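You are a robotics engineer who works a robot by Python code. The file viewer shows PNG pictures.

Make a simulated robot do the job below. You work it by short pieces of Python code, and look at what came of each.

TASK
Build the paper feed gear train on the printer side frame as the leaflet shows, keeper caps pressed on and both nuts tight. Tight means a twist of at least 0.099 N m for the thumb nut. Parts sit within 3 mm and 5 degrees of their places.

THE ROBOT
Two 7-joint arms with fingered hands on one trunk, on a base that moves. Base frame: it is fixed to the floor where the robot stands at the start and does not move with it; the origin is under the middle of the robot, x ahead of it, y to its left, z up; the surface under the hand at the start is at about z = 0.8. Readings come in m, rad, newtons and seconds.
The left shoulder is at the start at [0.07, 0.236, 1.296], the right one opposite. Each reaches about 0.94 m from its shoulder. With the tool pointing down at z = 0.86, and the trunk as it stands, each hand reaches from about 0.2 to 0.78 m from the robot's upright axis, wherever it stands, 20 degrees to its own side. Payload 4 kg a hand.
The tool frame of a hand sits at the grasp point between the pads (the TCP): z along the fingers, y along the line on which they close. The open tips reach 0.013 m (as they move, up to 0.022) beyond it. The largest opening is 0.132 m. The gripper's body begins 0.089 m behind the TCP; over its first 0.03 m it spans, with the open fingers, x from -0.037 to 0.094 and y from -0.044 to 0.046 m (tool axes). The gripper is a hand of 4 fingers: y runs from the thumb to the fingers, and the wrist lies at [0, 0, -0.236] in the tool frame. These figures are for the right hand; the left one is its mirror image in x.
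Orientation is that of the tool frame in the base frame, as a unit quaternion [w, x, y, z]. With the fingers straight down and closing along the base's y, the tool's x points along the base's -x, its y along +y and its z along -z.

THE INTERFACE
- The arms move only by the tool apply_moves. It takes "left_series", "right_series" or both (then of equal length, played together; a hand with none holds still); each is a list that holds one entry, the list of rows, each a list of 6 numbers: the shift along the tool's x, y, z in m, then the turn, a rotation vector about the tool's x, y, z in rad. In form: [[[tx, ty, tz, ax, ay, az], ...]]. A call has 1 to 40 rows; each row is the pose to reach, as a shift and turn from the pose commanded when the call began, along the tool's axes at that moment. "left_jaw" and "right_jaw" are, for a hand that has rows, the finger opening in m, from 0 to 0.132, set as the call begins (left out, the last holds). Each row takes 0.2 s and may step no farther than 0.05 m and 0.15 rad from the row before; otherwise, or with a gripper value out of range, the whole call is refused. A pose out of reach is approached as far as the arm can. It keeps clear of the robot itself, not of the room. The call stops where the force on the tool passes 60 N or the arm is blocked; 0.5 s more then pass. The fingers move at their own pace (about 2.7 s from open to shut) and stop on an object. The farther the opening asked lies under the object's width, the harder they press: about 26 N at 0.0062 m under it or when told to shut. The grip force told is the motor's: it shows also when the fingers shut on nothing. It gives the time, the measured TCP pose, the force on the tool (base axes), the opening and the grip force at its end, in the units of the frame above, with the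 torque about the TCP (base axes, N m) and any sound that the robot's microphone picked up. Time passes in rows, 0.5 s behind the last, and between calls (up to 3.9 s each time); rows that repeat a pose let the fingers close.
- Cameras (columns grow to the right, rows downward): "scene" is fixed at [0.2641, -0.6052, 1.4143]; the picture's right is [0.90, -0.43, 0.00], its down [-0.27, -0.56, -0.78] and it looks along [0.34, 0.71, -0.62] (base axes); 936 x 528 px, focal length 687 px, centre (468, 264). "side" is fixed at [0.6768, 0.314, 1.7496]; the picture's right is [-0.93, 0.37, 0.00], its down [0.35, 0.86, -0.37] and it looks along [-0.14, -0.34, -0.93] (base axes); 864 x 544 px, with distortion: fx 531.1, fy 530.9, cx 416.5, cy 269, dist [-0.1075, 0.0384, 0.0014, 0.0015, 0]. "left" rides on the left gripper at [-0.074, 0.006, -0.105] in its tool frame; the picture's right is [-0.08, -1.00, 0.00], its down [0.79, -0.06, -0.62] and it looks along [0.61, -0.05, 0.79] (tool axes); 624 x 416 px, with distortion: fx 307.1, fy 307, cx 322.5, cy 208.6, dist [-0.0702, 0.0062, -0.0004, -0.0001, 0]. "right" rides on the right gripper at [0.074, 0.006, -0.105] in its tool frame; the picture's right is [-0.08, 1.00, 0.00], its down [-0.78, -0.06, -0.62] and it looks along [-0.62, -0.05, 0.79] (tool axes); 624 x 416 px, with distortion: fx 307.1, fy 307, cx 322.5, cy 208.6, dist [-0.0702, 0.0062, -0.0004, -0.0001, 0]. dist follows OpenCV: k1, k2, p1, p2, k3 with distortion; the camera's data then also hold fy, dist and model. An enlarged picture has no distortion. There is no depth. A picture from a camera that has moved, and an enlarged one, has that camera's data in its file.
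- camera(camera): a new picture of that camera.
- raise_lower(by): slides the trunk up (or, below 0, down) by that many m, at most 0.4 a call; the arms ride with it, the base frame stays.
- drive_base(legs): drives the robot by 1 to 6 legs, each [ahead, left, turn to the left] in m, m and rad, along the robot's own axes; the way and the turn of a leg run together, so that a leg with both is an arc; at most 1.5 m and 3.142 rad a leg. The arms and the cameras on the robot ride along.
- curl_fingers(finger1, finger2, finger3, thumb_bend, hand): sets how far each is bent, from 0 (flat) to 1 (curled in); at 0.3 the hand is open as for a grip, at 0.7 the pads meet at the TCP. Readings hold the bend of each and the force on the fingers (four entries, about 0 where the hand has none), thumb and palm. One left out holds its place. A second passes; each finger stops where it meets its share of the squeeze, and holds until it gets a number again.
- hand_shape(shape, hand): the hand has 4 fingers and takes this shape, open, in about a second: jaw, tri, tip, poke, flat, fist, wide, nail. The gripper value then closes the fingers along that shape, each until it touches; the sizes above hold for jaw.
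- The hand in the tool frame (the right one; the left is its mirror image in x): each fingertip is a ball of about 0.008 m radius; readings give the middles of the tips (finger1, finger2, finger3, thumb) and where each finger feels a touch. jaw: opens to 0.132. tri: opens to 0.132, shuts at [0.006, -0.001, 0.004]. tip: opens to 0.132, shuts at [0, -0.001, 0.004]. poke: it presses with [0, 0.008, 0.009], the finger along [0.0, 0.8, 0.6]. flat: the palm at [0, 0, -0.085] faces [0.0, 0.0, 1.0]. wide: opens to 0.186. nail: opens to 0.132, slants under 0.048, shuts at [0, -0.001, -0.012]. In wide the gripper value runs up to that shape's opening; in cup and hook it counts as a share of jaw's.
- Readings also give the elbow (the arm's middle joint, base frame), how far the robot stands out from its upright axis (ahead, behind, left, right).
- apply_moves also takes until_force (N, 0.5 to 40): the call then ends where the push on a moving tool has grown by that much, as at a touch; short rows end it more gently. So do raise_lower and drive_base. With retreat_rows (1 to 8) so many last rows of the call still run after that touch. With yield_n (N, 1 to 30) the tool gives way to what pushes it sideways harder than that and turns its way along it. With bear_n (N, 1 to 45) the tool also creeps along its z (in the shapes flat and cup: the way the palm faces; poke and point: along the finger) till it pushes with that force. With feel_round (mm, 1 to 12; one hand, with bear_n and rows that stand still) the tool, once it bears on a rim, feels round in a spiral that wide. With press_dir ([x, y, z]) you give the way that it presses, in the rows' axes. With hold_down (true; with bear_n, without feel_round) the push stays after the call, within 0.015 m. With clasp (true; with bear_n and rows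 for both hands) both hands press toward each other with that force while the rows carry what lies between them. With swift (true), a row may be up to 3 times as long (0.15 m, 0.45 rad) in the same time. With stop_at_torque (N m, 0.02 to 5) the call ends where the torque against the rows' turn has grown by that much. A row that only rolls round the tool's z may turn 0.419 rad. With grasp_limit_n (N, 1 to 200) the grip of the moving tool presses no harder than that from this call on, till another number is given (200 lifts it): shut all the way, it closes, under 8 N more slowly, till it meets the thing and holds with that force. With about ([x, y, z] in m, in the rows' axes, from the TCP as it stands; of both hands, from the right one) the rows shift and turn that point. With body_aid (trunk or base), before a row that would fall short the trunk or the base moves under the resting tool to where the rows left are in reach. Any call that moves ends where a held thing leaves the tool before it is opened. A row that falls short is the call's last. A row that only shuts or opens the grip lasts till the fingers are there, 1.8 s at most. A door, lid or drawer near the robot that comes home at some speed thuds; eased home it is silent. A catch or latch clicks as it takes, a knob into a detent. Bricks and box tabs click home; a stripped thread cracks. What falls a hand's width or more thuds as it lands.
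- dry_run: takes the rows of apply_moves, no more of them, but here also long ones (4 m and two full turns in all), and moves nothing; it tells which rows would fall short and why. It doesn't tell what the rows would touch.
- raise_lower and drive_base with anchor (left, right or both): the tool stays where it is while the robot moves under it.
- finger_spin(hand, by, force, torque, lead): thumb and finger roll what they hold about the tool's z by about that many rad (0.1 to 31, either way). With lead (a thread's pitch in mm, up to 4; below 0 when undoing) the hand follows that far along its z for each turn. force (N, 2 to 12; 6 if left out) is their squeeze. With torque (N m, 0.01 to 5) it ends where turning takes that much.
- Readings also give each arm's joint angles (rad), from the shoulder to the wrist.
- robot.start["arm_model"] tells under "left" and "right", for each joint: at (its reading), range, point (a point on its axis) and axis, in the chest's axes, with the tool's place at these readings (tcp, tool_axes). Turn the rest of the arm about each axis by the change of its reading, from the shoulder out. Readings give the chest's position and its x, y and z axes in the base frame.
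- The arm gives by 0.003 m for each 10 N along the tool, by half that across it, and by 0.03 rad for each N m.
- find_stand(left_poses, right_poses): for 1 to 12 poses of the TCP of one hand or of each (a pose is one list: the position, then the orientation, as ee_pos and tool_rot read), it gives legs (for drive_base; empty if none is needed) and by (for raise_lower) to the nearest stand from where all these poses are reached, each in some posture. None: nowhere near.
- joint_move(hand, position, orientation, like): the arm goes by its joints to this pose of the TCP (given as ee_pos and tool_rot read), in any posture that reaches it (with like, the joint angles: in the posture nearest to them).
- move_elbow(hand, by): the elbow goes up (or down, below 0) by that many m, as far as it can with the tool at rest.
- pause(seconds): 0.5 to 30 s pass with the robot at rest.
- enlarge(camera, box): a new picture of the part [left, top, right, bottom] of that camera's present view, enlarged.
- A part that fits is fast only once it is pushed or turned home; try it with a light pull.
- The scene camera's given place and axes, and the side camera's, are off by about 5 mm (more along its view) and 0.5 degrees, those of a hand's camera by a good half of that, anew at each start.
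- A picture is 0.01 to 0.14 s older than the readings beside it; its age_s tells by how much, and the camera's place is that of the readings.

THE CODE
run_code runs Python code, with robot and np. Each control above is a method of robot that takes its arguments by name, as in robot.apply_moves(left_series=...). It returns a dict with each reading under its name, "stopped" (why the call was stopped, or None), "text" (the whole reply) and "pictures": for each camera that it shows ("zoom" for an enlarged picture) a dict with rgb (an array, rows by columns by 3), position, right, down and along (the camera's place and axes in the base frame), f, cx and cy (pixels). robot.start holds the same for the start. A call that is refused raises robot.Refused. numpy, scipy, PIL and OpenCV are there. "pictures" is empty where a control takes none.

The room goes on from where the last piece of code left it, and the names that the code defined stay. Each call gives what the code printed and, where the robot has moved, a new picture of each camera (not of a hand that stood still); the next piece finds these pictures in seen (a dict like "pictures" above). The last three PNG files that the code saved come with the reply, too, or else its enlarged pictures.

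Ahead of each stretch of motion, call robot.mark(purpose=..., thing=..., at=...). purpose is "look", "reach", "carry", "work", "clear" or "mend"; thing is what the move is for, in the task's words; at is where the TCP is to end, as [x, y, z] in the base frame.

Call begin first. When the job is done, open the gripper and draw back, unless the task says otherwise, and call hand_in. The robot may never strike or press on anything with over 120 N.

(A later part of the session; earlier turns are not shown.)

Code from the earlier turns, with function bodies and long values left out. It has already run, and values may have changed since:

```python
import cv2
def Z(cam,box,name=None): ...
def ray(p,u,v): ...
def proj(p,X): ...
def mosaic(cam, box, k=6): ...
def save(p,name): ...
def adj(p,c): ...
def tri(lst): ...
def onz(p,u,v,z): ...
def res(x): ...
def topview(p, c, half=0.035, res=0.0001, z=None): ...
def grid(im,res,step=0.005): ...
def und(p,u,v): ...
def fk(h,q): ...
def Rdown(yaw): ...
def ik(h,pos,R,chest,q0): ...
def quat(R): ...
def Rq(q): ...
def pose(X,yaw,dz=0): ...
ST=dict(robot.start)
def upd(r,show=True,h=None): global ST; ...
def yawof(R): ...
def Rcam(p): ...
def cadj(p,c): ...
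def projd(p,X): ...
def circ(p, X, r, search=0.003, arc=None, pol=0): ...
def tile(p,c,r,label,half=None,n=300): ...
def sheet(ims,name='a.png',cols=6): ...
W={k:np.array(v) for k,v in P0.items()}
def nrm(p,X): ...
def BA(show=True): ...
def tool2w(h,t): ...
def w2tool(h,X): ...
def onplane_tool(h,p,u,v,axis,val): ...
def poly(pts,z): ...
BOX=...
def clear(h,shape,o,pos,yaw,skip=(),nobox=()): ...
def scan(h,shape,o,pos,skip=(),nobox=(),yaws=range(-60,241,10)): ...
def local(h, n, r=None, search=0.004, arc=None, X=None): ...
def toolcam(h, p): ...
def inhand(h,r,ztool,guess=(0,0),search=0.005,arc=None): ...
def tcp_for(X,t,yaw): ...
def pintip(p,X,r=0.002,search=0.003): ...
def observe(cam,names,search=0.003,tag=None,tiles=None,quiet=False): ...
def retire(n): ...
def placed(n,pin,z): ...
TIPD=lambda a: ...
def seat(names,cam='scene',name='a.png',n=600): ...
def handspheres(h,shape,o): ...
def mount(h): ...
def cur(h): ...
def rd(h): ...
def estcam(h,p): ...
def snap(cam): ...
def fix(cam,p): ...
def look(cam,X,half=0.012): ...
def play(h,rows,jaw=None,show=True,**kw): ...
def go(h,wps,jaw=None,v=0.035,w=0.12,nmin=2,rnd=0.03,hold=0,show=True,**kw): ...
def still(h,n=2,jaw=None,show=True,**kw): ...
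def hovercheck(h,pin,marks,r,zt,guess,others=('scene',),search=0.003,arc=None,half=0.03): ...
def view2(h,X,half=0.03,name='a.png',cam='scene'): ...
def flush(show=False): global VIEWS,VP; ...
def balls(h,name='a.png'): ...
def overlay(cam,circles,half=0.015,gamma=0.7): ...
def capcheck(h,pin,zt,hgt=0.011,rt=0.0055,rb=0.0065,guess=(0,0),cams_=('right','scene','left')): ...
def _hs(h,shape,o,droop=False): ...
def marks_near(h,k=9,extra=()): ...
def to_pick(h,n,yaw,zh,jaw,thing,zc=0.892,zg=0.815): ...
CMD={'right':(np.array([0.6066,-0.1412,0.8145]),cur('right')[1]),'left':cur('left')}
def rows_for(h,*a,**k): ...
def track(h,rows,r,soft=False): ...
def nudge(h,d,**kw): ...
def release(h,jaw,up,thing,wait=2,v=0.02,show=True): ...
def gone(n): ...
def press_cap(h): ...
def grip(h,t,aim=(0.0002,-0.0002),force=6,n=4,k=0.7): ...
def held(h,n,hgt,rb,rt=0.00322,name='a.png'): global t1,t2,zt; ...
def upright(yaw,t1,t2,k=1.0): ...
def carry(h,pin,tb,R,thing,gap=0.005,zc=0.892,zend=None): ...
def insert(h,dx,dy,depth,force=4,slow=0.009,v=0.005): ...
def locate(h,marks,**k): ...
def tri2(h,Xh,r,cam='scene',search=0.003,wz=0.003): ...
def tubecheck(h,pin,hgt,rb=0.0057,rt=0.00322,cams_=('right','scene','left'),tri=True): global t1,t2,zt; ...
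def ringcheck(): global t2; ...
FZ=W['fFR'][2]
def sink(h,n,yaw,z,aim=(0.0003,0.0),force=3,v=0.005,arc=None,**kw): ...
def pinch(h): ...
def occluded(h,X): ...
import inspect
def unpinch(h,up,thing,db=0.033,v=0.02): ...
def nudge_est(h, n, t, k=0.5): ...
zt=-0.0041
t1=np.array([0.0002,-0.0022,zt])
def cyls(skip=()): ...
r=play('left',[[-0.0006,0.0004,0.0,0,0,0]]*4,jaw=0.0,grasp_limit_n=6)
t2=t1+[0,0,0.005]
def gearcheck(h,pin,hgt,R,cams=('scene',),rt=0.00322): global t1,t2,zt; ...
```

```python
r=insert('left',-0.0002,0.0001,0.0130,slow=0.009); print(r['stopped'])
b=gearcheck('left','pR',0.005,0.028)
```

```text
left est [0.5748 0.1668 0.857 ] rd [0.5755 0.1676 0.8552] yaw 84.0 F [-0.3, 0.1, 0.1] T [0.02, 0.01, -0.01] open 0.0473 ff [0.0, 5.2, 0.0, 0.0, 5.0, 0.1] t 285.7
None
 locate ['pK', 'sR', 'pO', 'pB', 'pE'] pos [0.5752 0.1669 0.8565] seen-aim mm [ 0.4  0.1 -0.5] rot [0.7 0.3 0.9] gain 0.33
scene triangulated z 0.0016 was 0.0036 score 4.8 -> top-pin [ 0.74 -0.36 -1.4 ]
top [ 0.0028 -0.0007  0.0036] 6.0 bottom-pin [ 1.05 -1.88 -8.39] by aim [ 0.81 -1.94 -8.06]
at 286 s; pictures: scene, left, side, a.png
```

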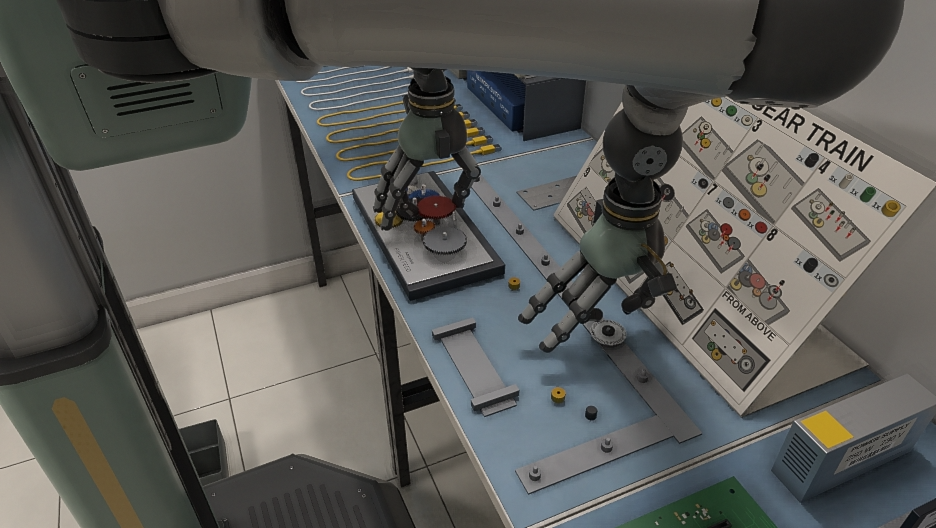

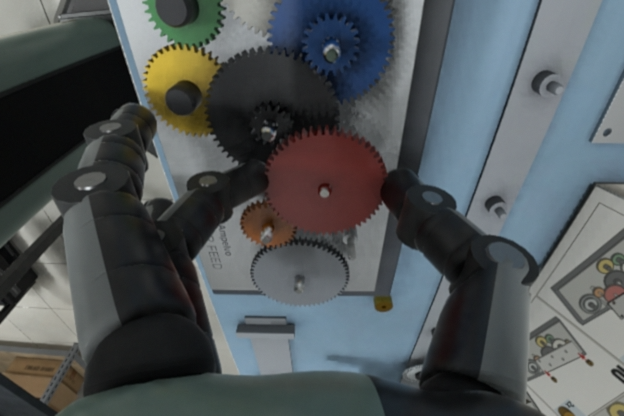

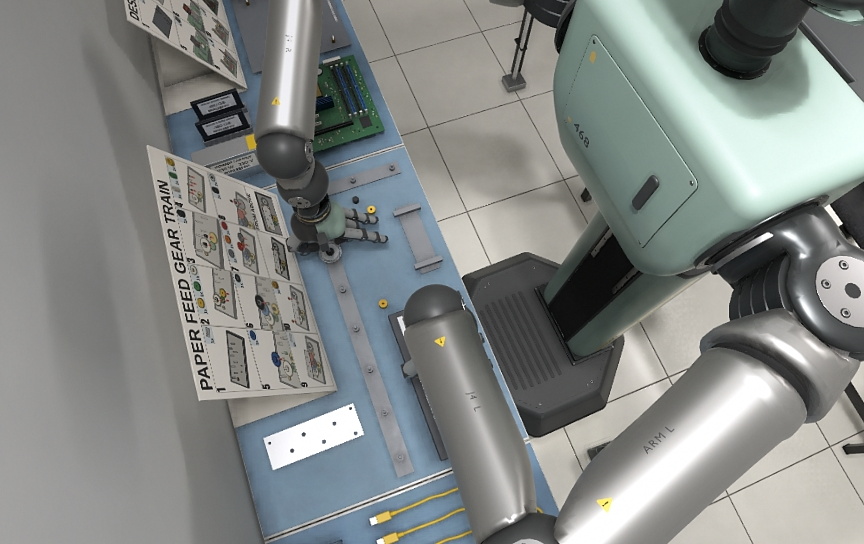

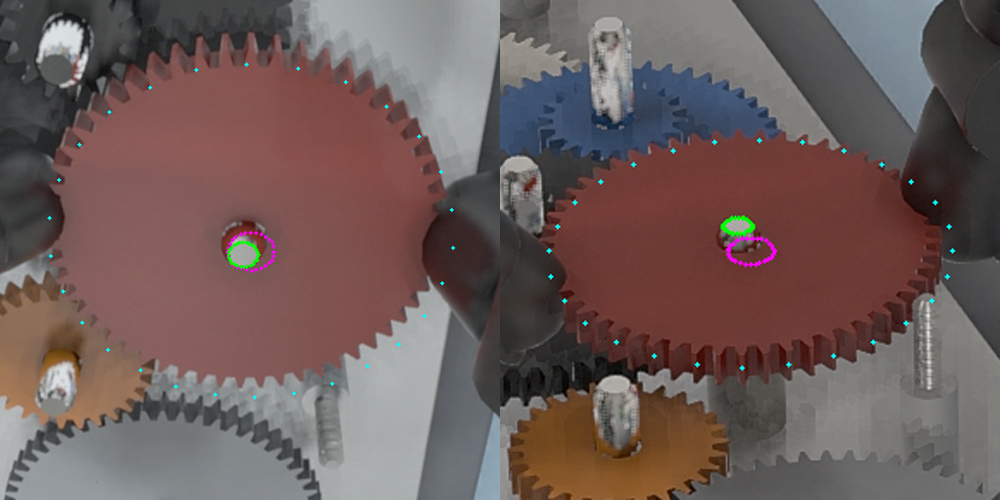

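```python
r=release('left',0.057,0.040,'red gear')
W['red']=np.r_[W['pR'][:2],FZ+0.023]
locate('left',marks_near('left'))
sheet(seat(['red'],'scene')+seat(['red'],'left'),'a.png')
print({k:W[k] for k in ['ha','hb','hc','hd','he','hf','hg']})
PC=BOX['cover'][0].mean(0); print(PC)
DROOP=True
for dy,z in ((0,0.80),(0,0.81),(0,0.82),(0,0.83),(0.01,0.82),(0.02,0.83),(0.02,0.86),(0.03,0.86),(0.04,0.87)):
    print(dy,z,end=' '); scan('left','nail',0.058,[PC[0],PC[1]+dy,z],nobox=('cover',),yaws=[0])
snap('side'); snap('scene'); a=look('side',[0.85,0.14,0.83],0.12); b=look('scene',[0.85,-0.25,0.83],0.14); save(a['rgb'],'b.png'); save(b['rgb'],'c.png')
```

```text
left est [0.5749 0.1669 0.8968] rd [0.5746 0.1675 0.8969] yaw 84.0 F [0.5, -0.4, -0.4] T [0.01, -0.01, 0.0] open 0.0568 ff [0.1, 0.1, 0.0, 0.0, 0.0, 0.0] t 288.7
 locate ['pR', 'sR', 'pK', 'pB', 'pE'] pos [0.5755 0.1667 0.8966] seen-aim mm [ 0.6 -0.2 -0.2] rot [-0.  -2.6  0.4] gain 0.28
{'ha': array([0.7434, 0.1691, 0.8021]), 'hb': array([0.7498, 0.212 , 0.8021]), 'hc': array([0.7786, 0.1828, 0.8022]), 'hd': array([0.8055, 0.2051, 0.8021]), 'he': array([0.8342, 0.1806, 0.8022]), 'hf': array([0.8615, 0.1992, 0.8021]), 'hg': array([0.8943, 0.1729, 0.8021])}
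[0.8207 0.1901]
0 0.8 left nail 0:-59leaflet
0 0.81 left nail 0:-54leaflet
0 0.82 left nail 0:-49leaflet
0 0.83 left nail 0:-44leaflet
0.01 0.82 left nail 0:-45leaflet
0.02 0.83 left nail 0:83
0.02 0.86 left nail 0:94
0.03 0.86 left nail 0:94
0.04 0.87 left nail 0:99
at 289 s; pictures: scene, left, side, a.png, b.png, c.png
```

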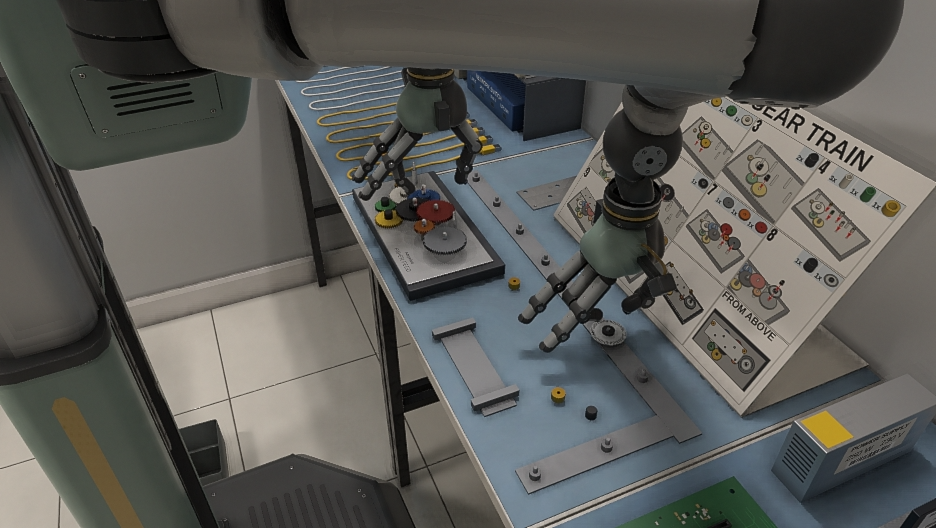

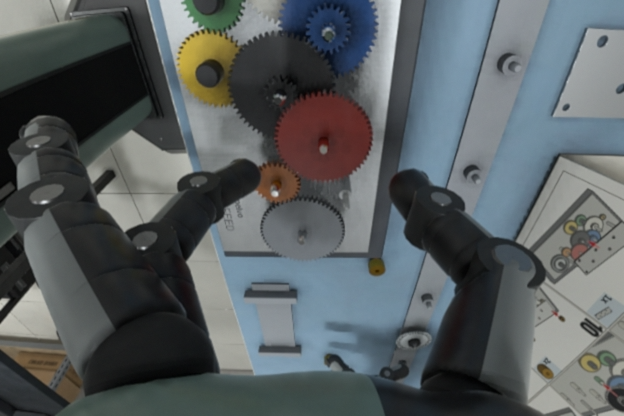

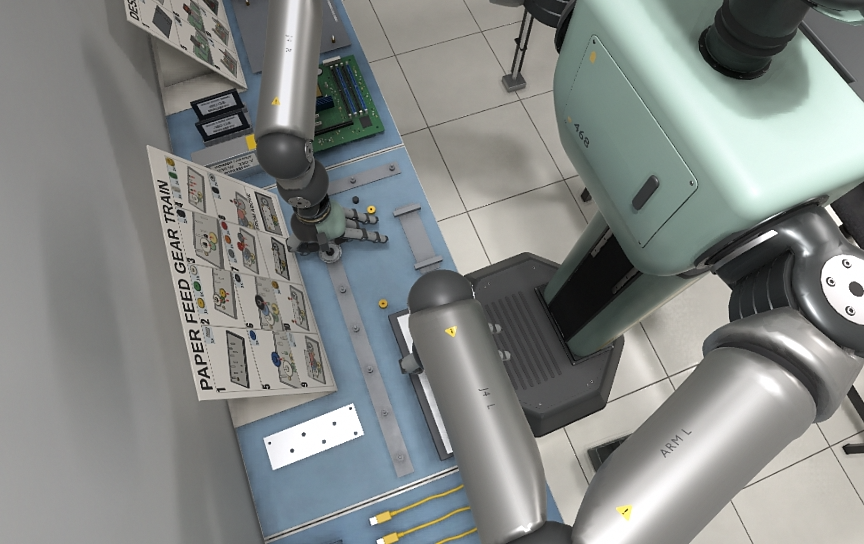

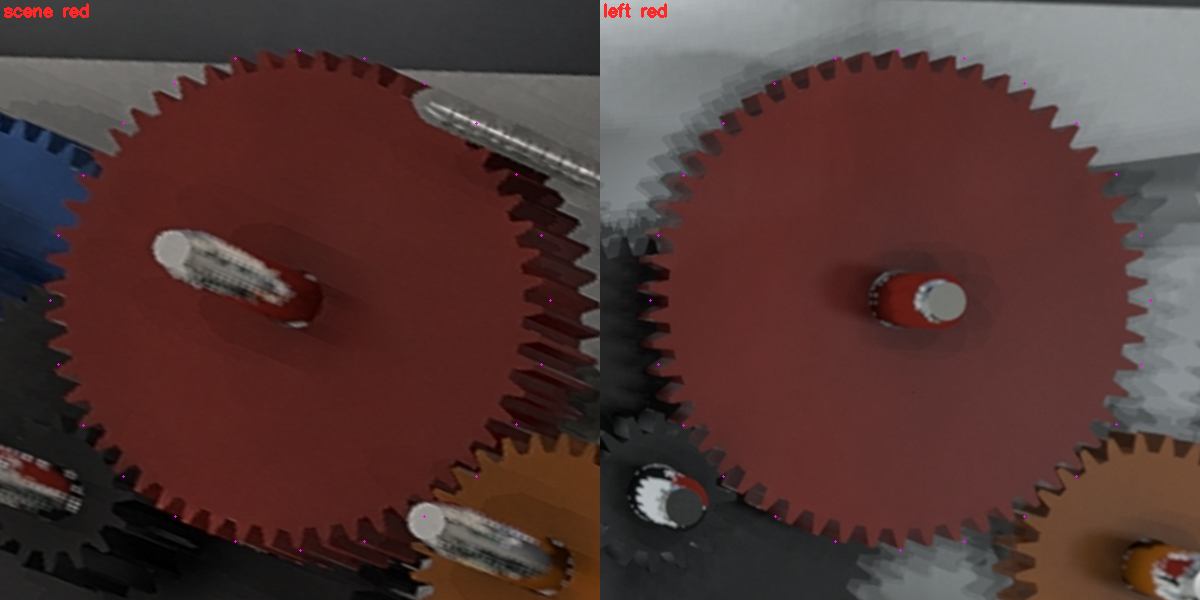

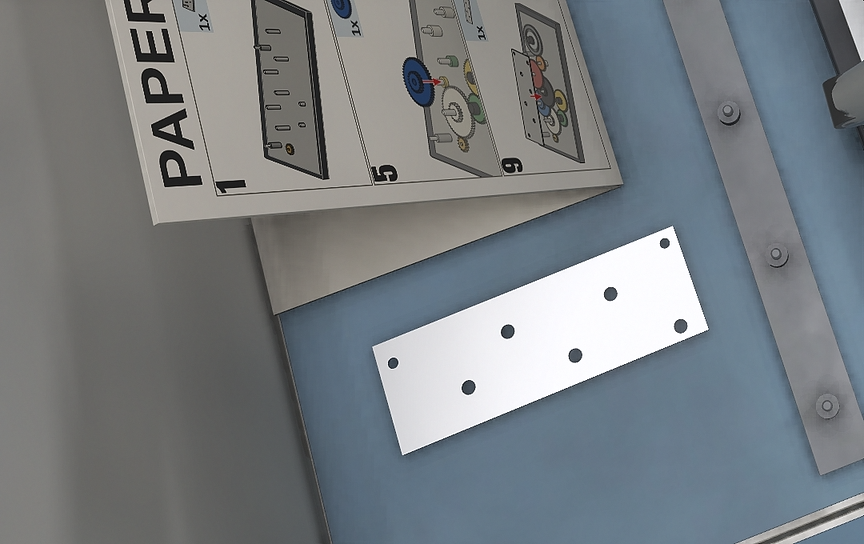

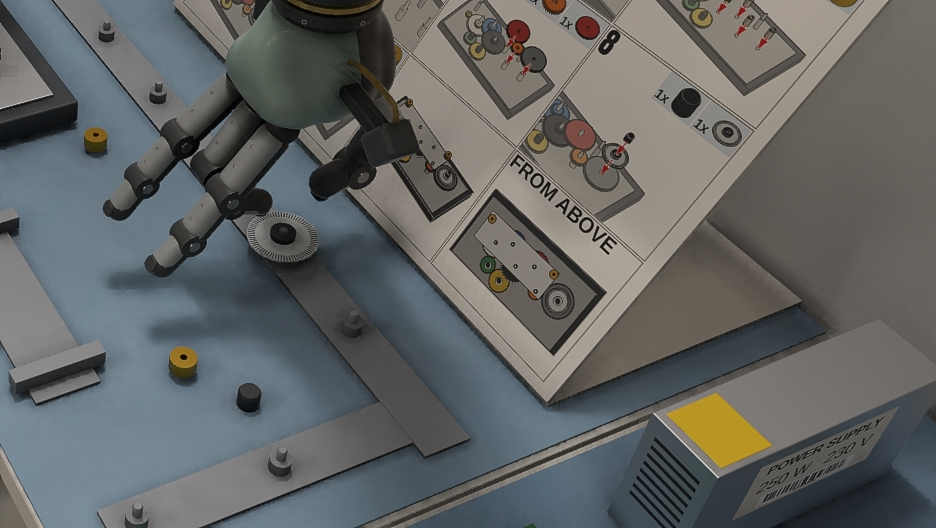

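```python
def leafclear(h,shape,o,pos,yaw):
    S=handspheres(h,shape,o); P=S[:,:3]@Rdown(np.radians(yaw)).T+np.array(pos)
    n=np.array([-0.87,0.03,0.49]); dn=np.abs((P-np.array([0.759,0.131,0.802]))@n)-0.002; dy=np.maximum(P[:,1]-0.131,0)
    d1=np.hypot(np.maximum(dn,0),dy)-S[:,3]
    d2=np.sqrt(np.maximum(P[:,2]-0.803,0)**2+dy**2+np.maximum(0.757-P[:,0],0)**2)-S[:,3]
    return round(d1.min()*1000,1),round(d2.min()*1000,1)
for dy,z in ((0,0.80),(0,0.81),(0,0.82),(0,0.83),(0.01,0.82),(0.02,0.83),(0.02,0.86),(0.03,0.86),(0.035,0.85)):
    print(dy,z,leafclear('left','nail',0.058,[PC[0],PC[1]+dy,z],0))
wps=[([0.74,0.235,0.89],25),([PC[0],PC[1]+0.035,0.85],0)]
rows=rows_for('left',wps+[([PC[0],PC[1],0.815],0),([PC[0],PC[1],0.797],0)],v=0.049,w=0.149)
tx=robot.dry_run(left_series=[rows])['text']; print(tx)
if 'every row is in reach' in tx:
    robot.mark(purpose='reach',thing='cover plate',at=[float(PC[0]),float(PC[1]),0.80])
    upd(robot.hand_shape(shape='nail',hand='left'),False)
    go('left',wps,jaw=0.058,v=0.045,rnd=0.06)
    locate('left',['ha','hb','hc','hd','he','hf','hg'])
    print(ST['left_fingertips'],ST['left_bend'])
    snap('left'); a=look('left',tool2w('left',[0,0,-0.005]),0.06); save(a['rgb'],'a.png')
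```

```text
0 0.8 (np.float64(8.1), np.float64(6.3))
0 0.81 (np.float64(4.2), np.float64(15.4))
0 0.82 (np.float64(0.0), np.float64(24.5))
0 0.83 (np.float64(-4.1), np.float64(33.6))
0.01 0.82 (np.float64(5.2), np.float64(28.6))
0.02 0.83 (np.float64(6.9), np.float64(41.9))
0.02 0.86 (np.float64(1.6), np.float64(69.2))
0.03 0.86 (np.float64(11.6), np.float64(73.3))
0.035 0.85 (np.float64(16.8), np.float64(66.5))
every row is in reach
left fingertips at the last pose, as now bent (base frame): [[0.844, 0.293, 0.809], [0.821, 0.228, 0.791], [0.798, 0.294, 0.809], [0.821, 0.153, 0.793]]
left est [0.8207 0.2251 0.85  ] rd [0.8216 0.2266 0.8503] yaw -0.0 F [0.9, 0.2, -0.6] T [-0.03, -0.01, -0.03] open 0.0573 ff [0.0, 0.1, 0.0, 0.0, 0.0, 0.0] t 293.4
 locate ['ha', 'hb', 'hc', 'hd', 'he', 'hf'] pos [0.82   0.2259 0.8497] seen-aim mm [-0.7  0.8 -0.3] rot [-2.2  2.   2.8] gain 0.51
[[-0.0233, 0.1025, -0.0128], [-0.0003, 0.0368, -0.0053], [0.0232, 0.1023, -0.0119], [-0.0008, -0.0395, -0.0055]] [0.01, 0.54, 0.01, 0.42]
at 293 s; pictures: scene, left, side, a.png
```

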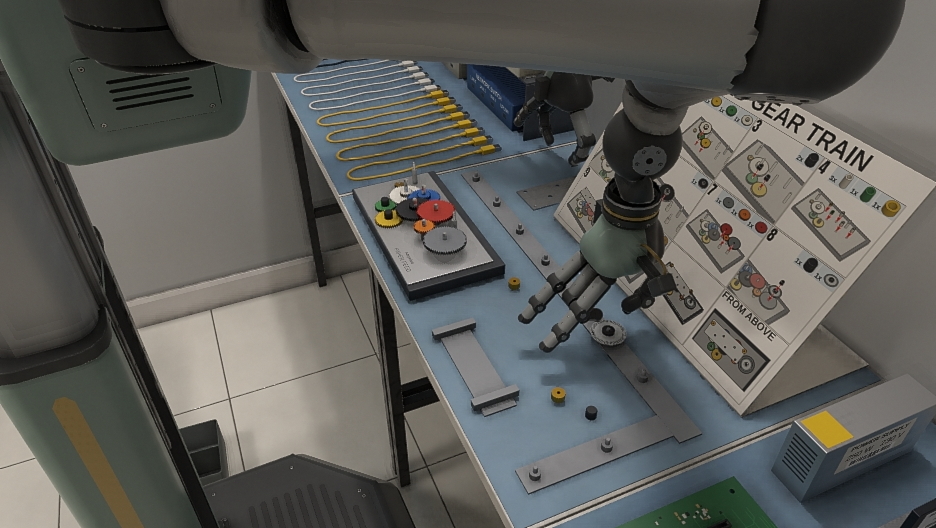

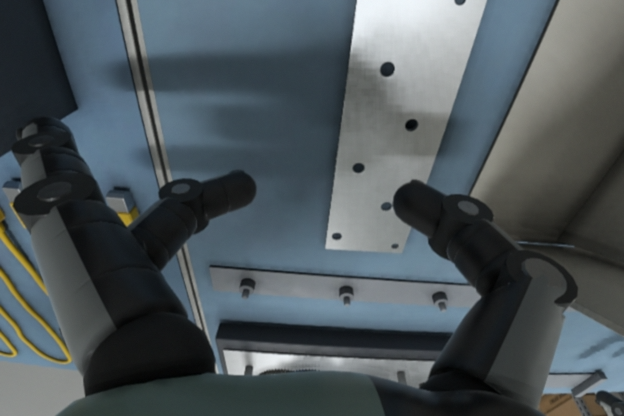

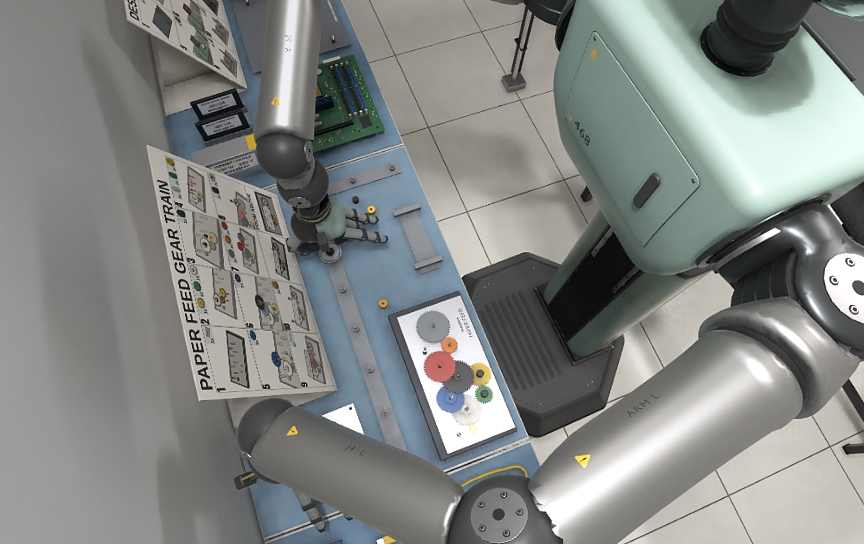

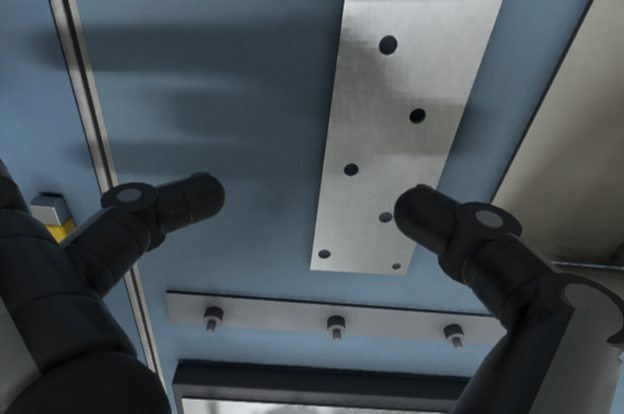

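```python
t_,s,im=inhand('right',0.008,w2tool('right',W['enc'])[2],(0,0),0.003); print('hub',t_,s, ST['right_fingertips'])
nudge_est('right','enc',t_,0.6)
robot.mark(purpose='reach',thing='encoder disc',at=[float(W['enc'][0]),float(W['enc'][1]),0.811])
t=sink('right','enc',85,0.8095,aim=(0.0001,-0.0013),force=2,v=0.004)
print(ST['stopped'],ST['right_touch'],ST['right_finger forces'])
view2('right',W['enc'],0.03,cam='scene')
```

```text
hub [0.0005 0.0002 0.0227] 6.7601141929626465 [[0.0231, 0.0972, -0.0063], [0.0004, 0.0209, -0.0107], [-0.023, 0.102, -0.012], [0.0001, -0.0228, -0.0121]]
right est [ 0.6783 -0.1215  0.8095] rd [ 0.6786 -0.1227  0.8089] yaw 85.1 F [0.5, 0.0, 1.2] T [0.0, -0.02, -0.05] open 0.0266 ff [0.0, 0.1, 0.0, 0.1, 0.2, 0.0] t 295.5
 (too few marks to locate)
enc in tool [ 0.0001 -0.0013 -0.0058] direct [ 0.0003 -0.0009 -0.0058] 6.4 tips [[0.0231, 0.0972, -0.0063], [0.0004, 0.0209, -0.0107], [-0.023, 0.102, -0.012], [0.0001, -0.0228, -0.0121]]
None [None, [-0.0005, 0.0116, -0.0044], None, [-0.0009, -0.0159, -0.0039]] [0.0, 0.1, 0.0, 0.1, 0.2, 0.0]
at 296 s; pictures: scene, right, side, a.png
```

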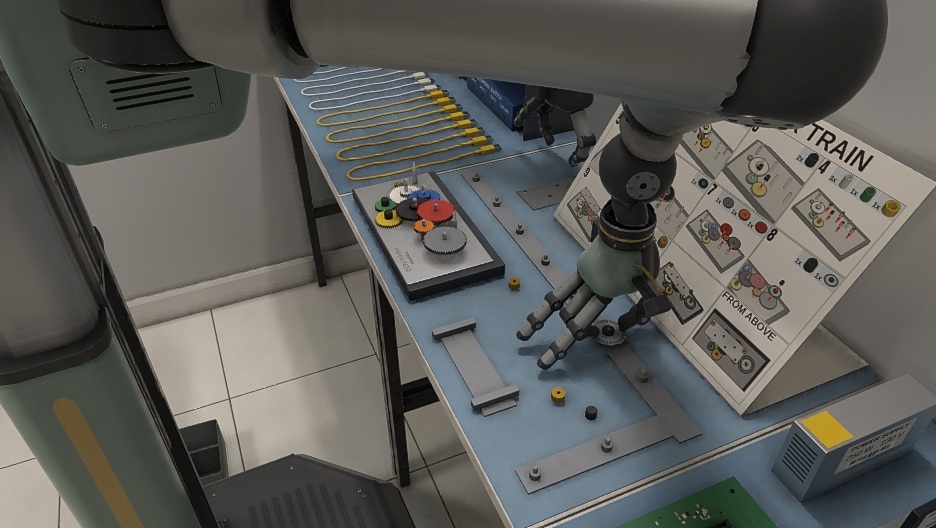

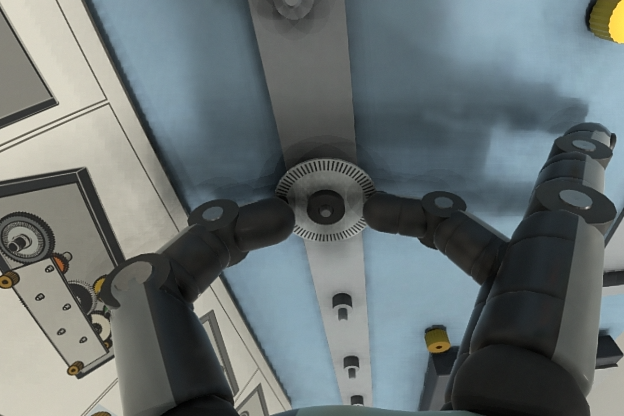

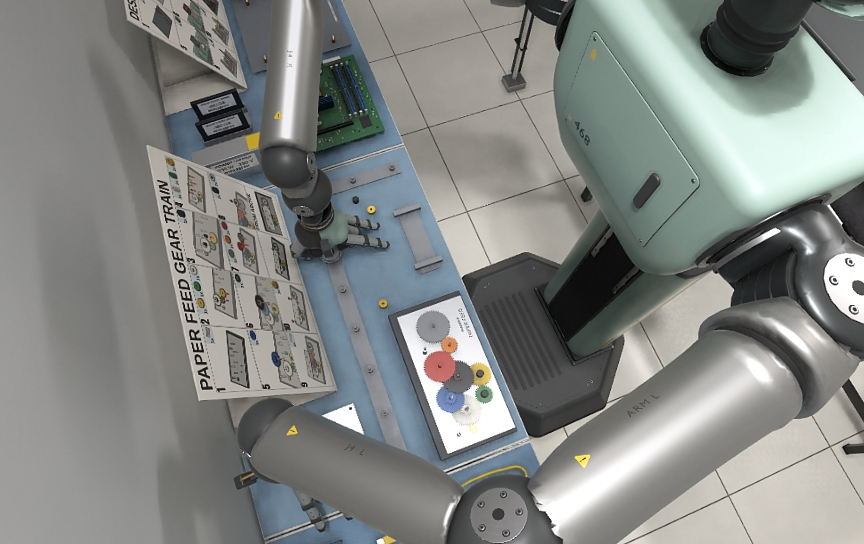

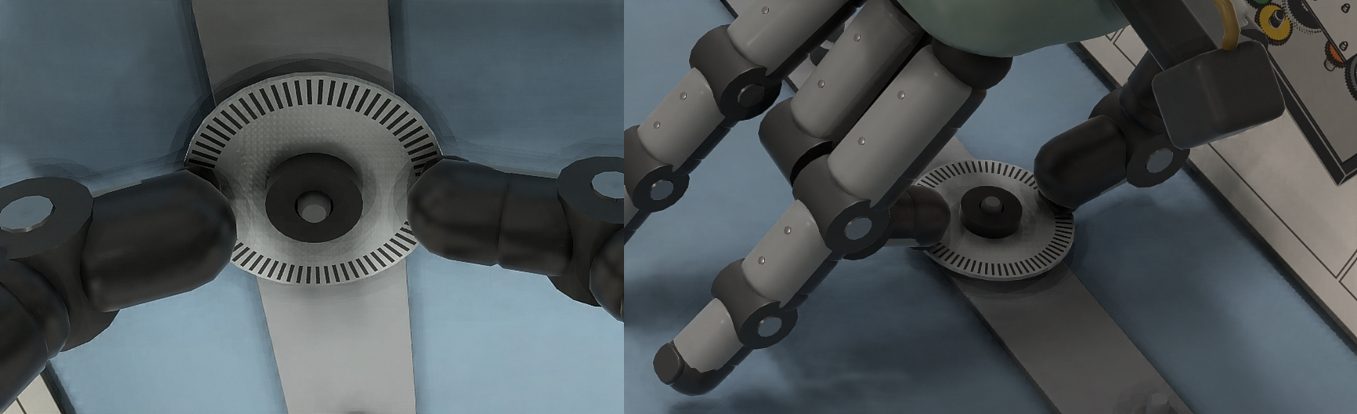

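```python
r=still('right',1,jaw=0.0,grasp_limit_n=5,bear_n=2); print(r['right_fingertips'],r['right_touch'])
zt=w2tool('right',W['enc'])[2]
t1,s1,im1=inhand('right',0.008,zt,(0,-0.001),0.003,arc=[(-50,50),(130,230)]); t2,s2,im2=inhand('right',0.022,zt+0.0038,t1[:2],0.002,arc=[(-60,60),(120,240)]); print(t1,s1,t2,s2)
snap('scene'); save(np.hstack([im1,im2,look('right',tool2w('right',t1),0.02)['rgb'][:400],cv2.resize(look('scene',W['enc'],0.025)['rgb'],(709,400))]),'a.png')
```

```text
right est [ 0.6783 -0.1215  0.8098] rd [ 0.6778 -0.123   0.8098] yaw 85.1 F [-0.7, -0.4, 2.6] T [0.02, 0.0, 0.01] open 0.01 ff [0.0, 5.1, 0.0, 0.1, 5.1, 0.1] t 297.0
[[0.0232, 0.0945, -0.006], [0.0005, 0.0107, -0.0102], [-0.0227, 0.0962, -0.0071], [-0.0002, -0.0163, -0.0131]] [None, [-0.0011, 0.0061, -0.0044], None, [-0.0004, -0.0107, -0.0053]]
[ 0.0001 -0.0021 -0.0055] 5.855935096740723 [ 0.0004 -0.002  -0.0017] 6.229724884033203
at 297 s; pictures: scene, right, side
```

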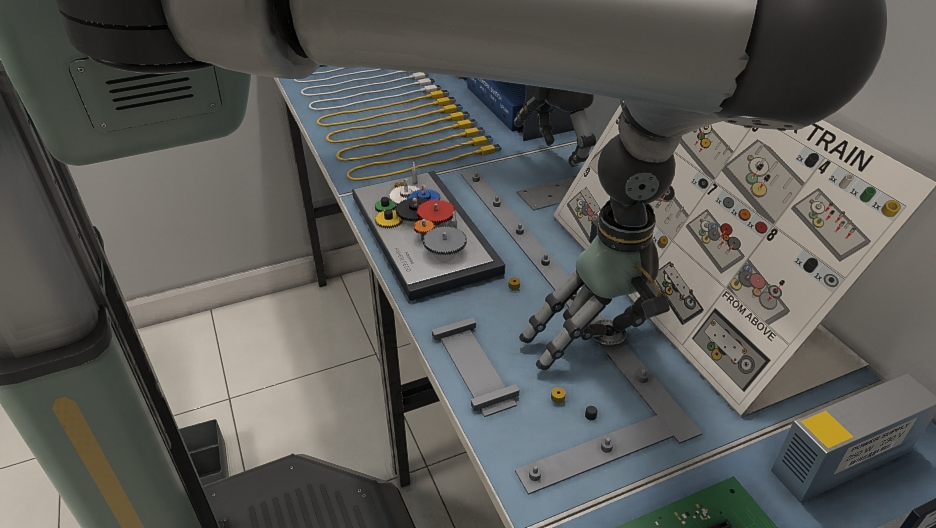

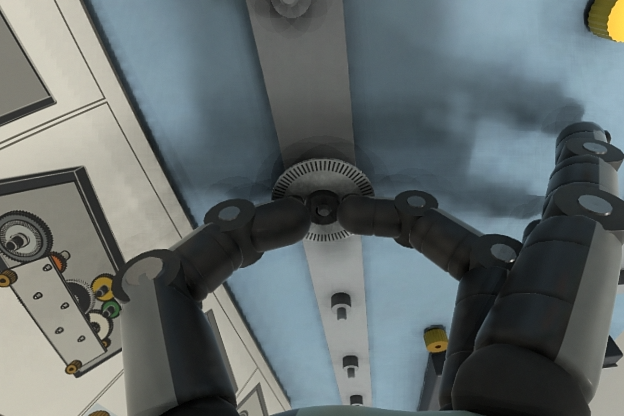

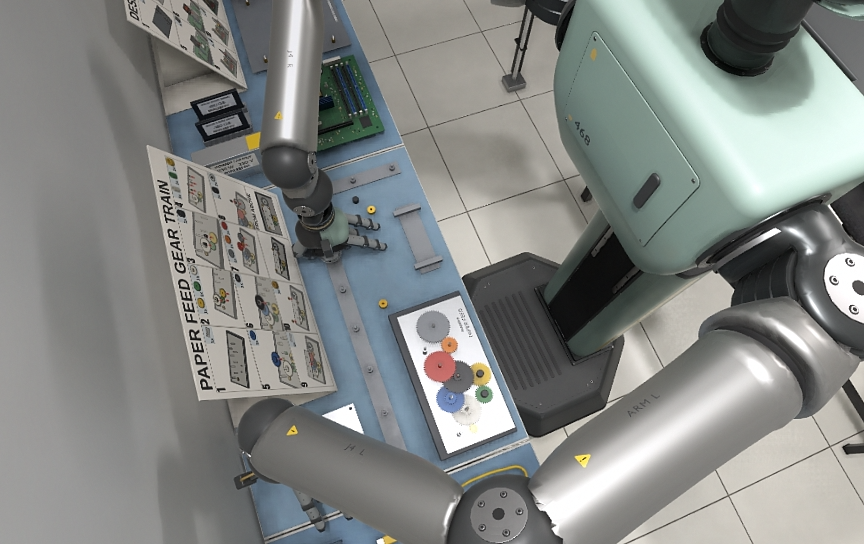

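```python
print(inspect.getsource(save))
snap('right'); snap('scene'); a=look('right',tool2w('right',t1),0.025)['rgb']; b=look('scene',W['enc'],0.025)['rgb']
save(np.hstack([a,cv2.resize(b,(737,416))]),'b.png')
```

```text
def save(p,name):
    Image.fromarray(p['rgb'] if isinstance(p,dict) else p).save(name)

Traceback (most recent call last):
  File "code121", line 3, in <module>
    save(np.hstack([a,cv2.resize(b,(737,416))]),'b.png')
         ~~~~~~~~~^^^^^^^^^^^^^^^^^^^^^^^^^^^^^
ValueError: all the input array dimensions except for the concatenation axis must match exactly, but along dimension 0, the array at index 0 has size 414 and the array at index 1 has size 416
at 297 s; pictures: 2068_zoom.png, 2069_zoom.png
```

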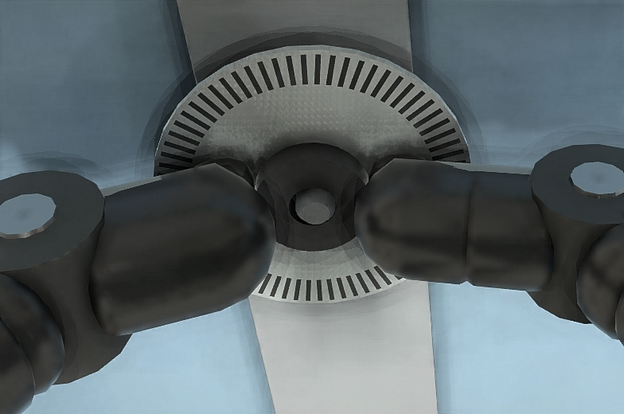

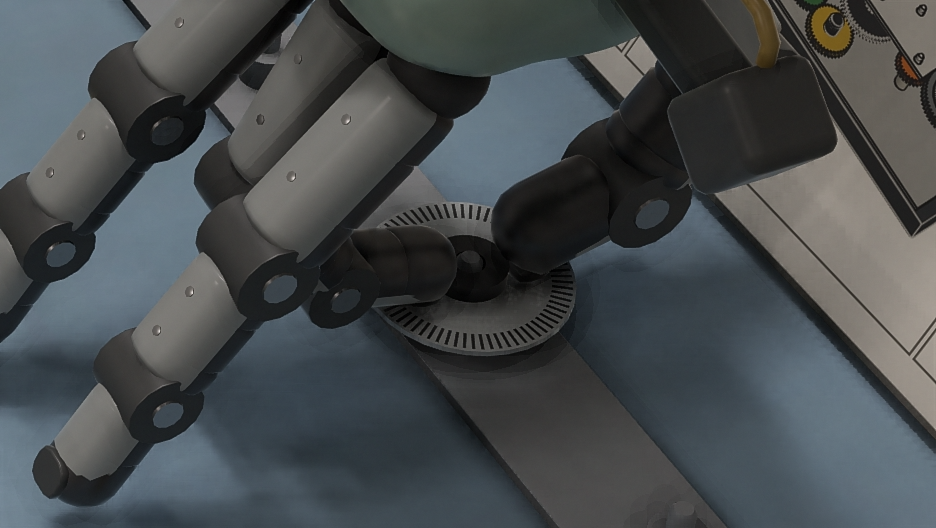

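```python
t2=t1+[0,0,0.005]; gone('enc')
carry('right','pE',t2,88,'encoder disc',gap=0.006,zc=0.882,zend=0.846)
print(ST['right_fingertips'],ST['right_touch'])
b=gearcheck('right','pE',0.005,0.022)
```

```text
right est [0.5559 0.0973 0.8617] rd [0.5551 0.0966 0.8605] yaw 87.9 F [1.1, 0.3, 0.6] T [0.0, -0.01, 0.0] open 0.0092 ff [0.0, 4.1, 0.0, 0.0, 4.0, 0.1] t 300.1
[[0.0238, 0.087, -0.0001], [0.0005, 0.0107, -0.0102], [-0.0227, 0.0828, 0.0013], [-0.0002, -0.0163, -0.0131]] [None, [-0.0007, 0.0062, -0.0035], None, [-0.0017, -0.0104, -0.0037]]
 locate ['pO', 'sR', 'pR', 'pK', 'pB', 'pW'] pos [0.5556 0.098  0.8608] seen-aim mm [-0.3  0.7 -0.9] rot [-1.   4.8 -3. ] gain 0.58
scene triangulated z -0.0052 was -0.0055 score 4.2 -> top-pin [-0.61  0.65  9.74]
top [ 0.0004 -0.0017 -0.0055] 6.1 bottom-pin [-0.64  0.35  5.08] by aim [-0.53  0.07  5.46]
at 300 s; pictures: scene, right, side, a.png
```

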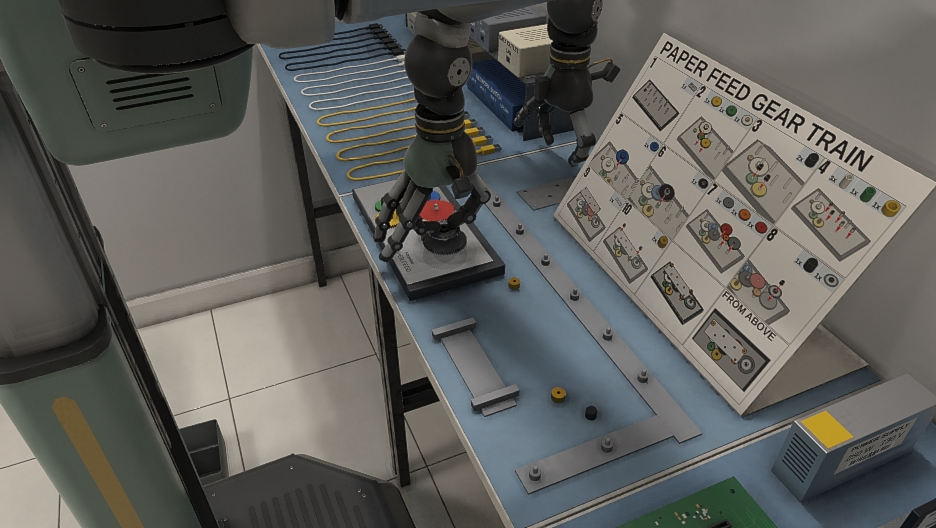

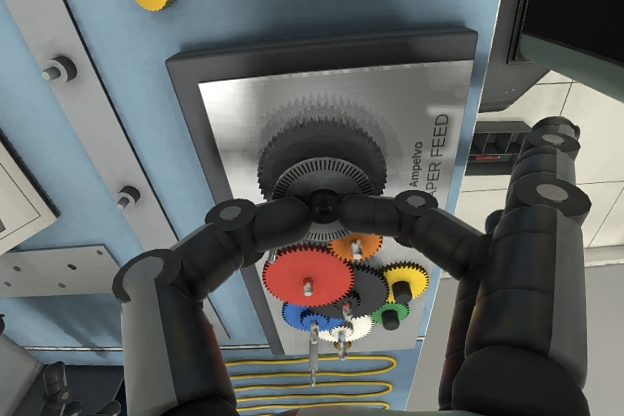

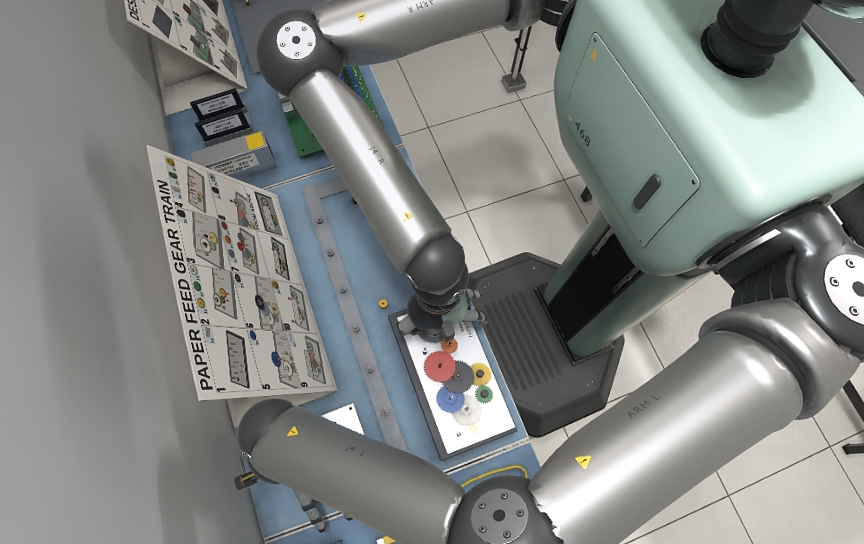

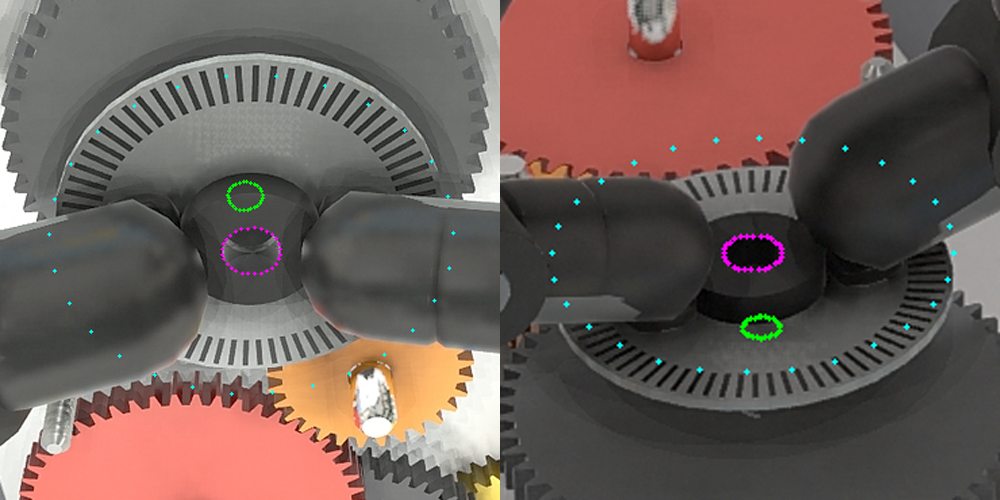

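```python
r=insert('right',0.00055,-0.0003,0.0148,force=3,slow=0.009); print(r['stopped'],r['right_touch'])
b=gearcheck('right','pE',0.005,0.022)
```

```text
right est [0.5562 0.0974 0.8533] rd [0.5566 0.0966 0.8533] yaw 88.1 F [-2.3, 0.1, 0.4] T [-0.03, 0.01, 0.02] open 0.009 ff [0.0, 4.2, 0.1, 0.0, 2.2, 0.1] t 301.9
  TEXT: ["stopped in row 6 (right hand): the force on the tool changed by as much as was asked; the commanded pose now lies on the row's line, as far along as the tool got"]
stopped in row 6 (right hand): the force on the tool changed by as much as was asked; the commanded pose now lies on the row's line, as far along as the tool got [None, [-0.0003, 0.0057, -0.0039], None, [-0.0013, -0.0104, -0.0027]]
 locate ['pO', 'sR', 'pR', 'pK', 'pB', 'pW'] pos [0.5562 0.0976 0.8527] seen-aim mm [-0.   0.2 -0.6] rot [-4.6 -2.6 -0.9] gain 0.38
scene triangulated z -0.0018 was -0.0055 score 4.9 -> top-pin [ 0.37  0.58 -1.76]
top [ 0.003  -0.0023 -0.0055] 5.2 bottom-pin [ 0.41 -2.72 -3.02] by aim [ 0.44 -2.82 -2.65]
at 302 s; pictures: scene, right, side, a.png
```

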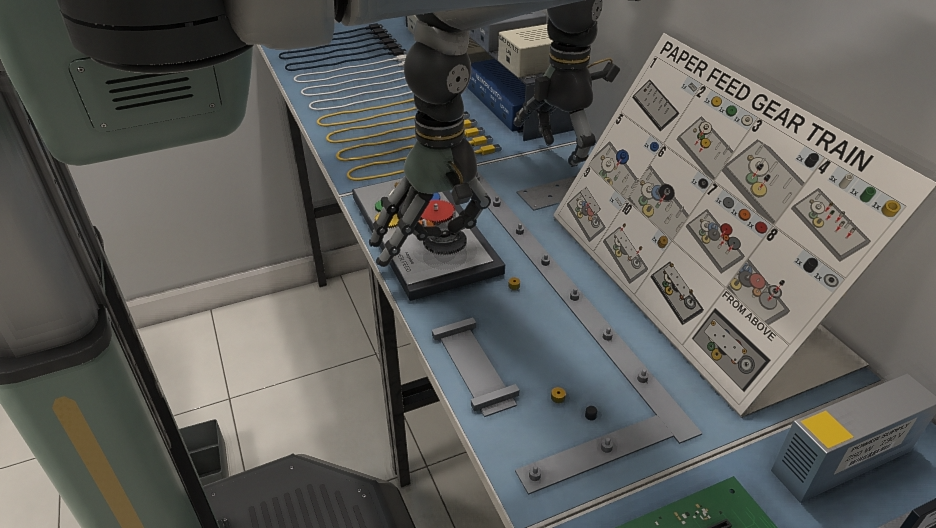

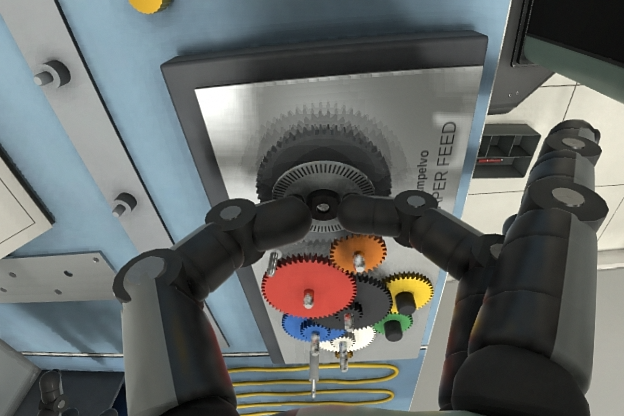

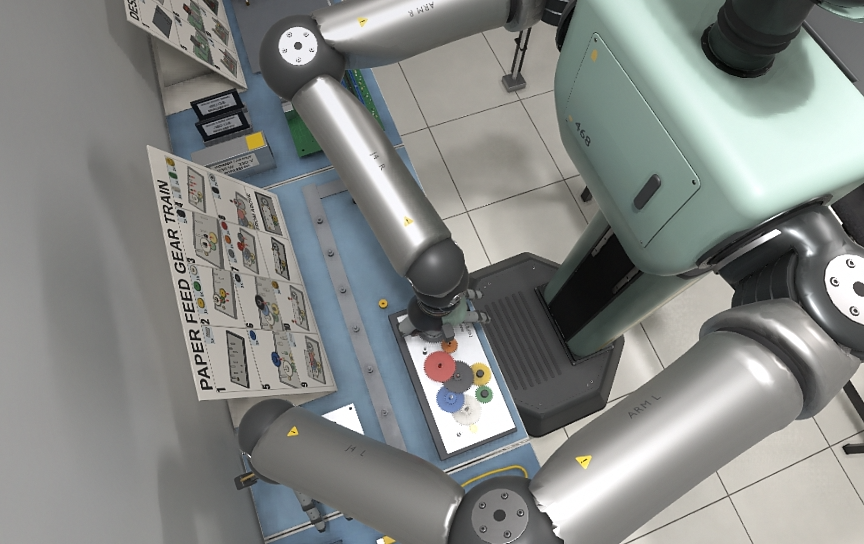

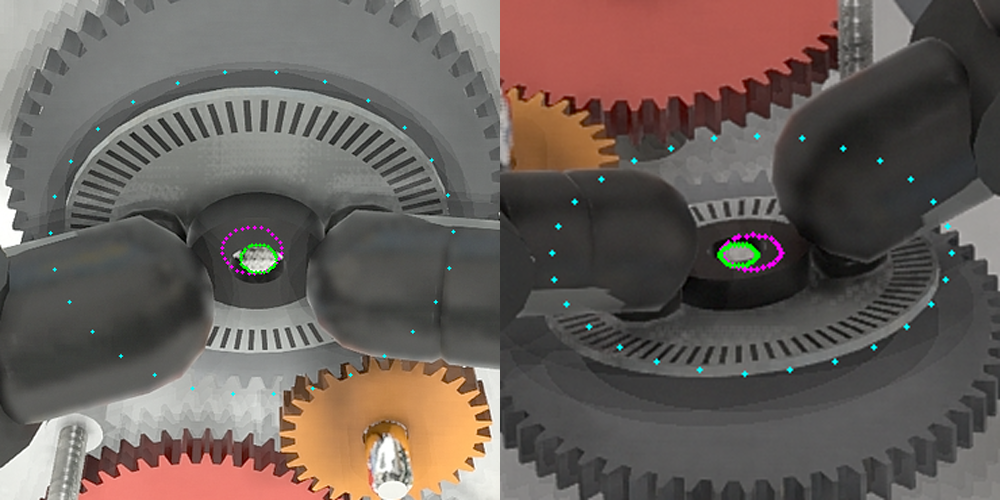

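```python
snap('right'); snap('scene'); pa=look('right',W['pE'],0.024); pb=look('scene',W['pE'],0.024)
def g(im,gm=0.6): return (np.clip((im/255.)**gm,0,1)*255).astype(np.uint8)
A=cv2.resize(g(pa['rgb']),None,fx=2,fy=2,interpolation=cv2.INTER_CUBIC); B=cv2.resize(g(pb['rgb']),None,fx=1.5,fy=1.5,interpolation=cv2.INTER_CUBIC)
save(A,'a.png'); save(B,'b.png'); print(A.shape,B.shape,proj(pa,W['pE']),proj(pb,W['pE']))
```

```text
(828, 1248, 3) (792, 1404, 3) [311.9108 206.8276] [467.9958 263.7488]
at 302 s; pictures: a.png, b.png
```

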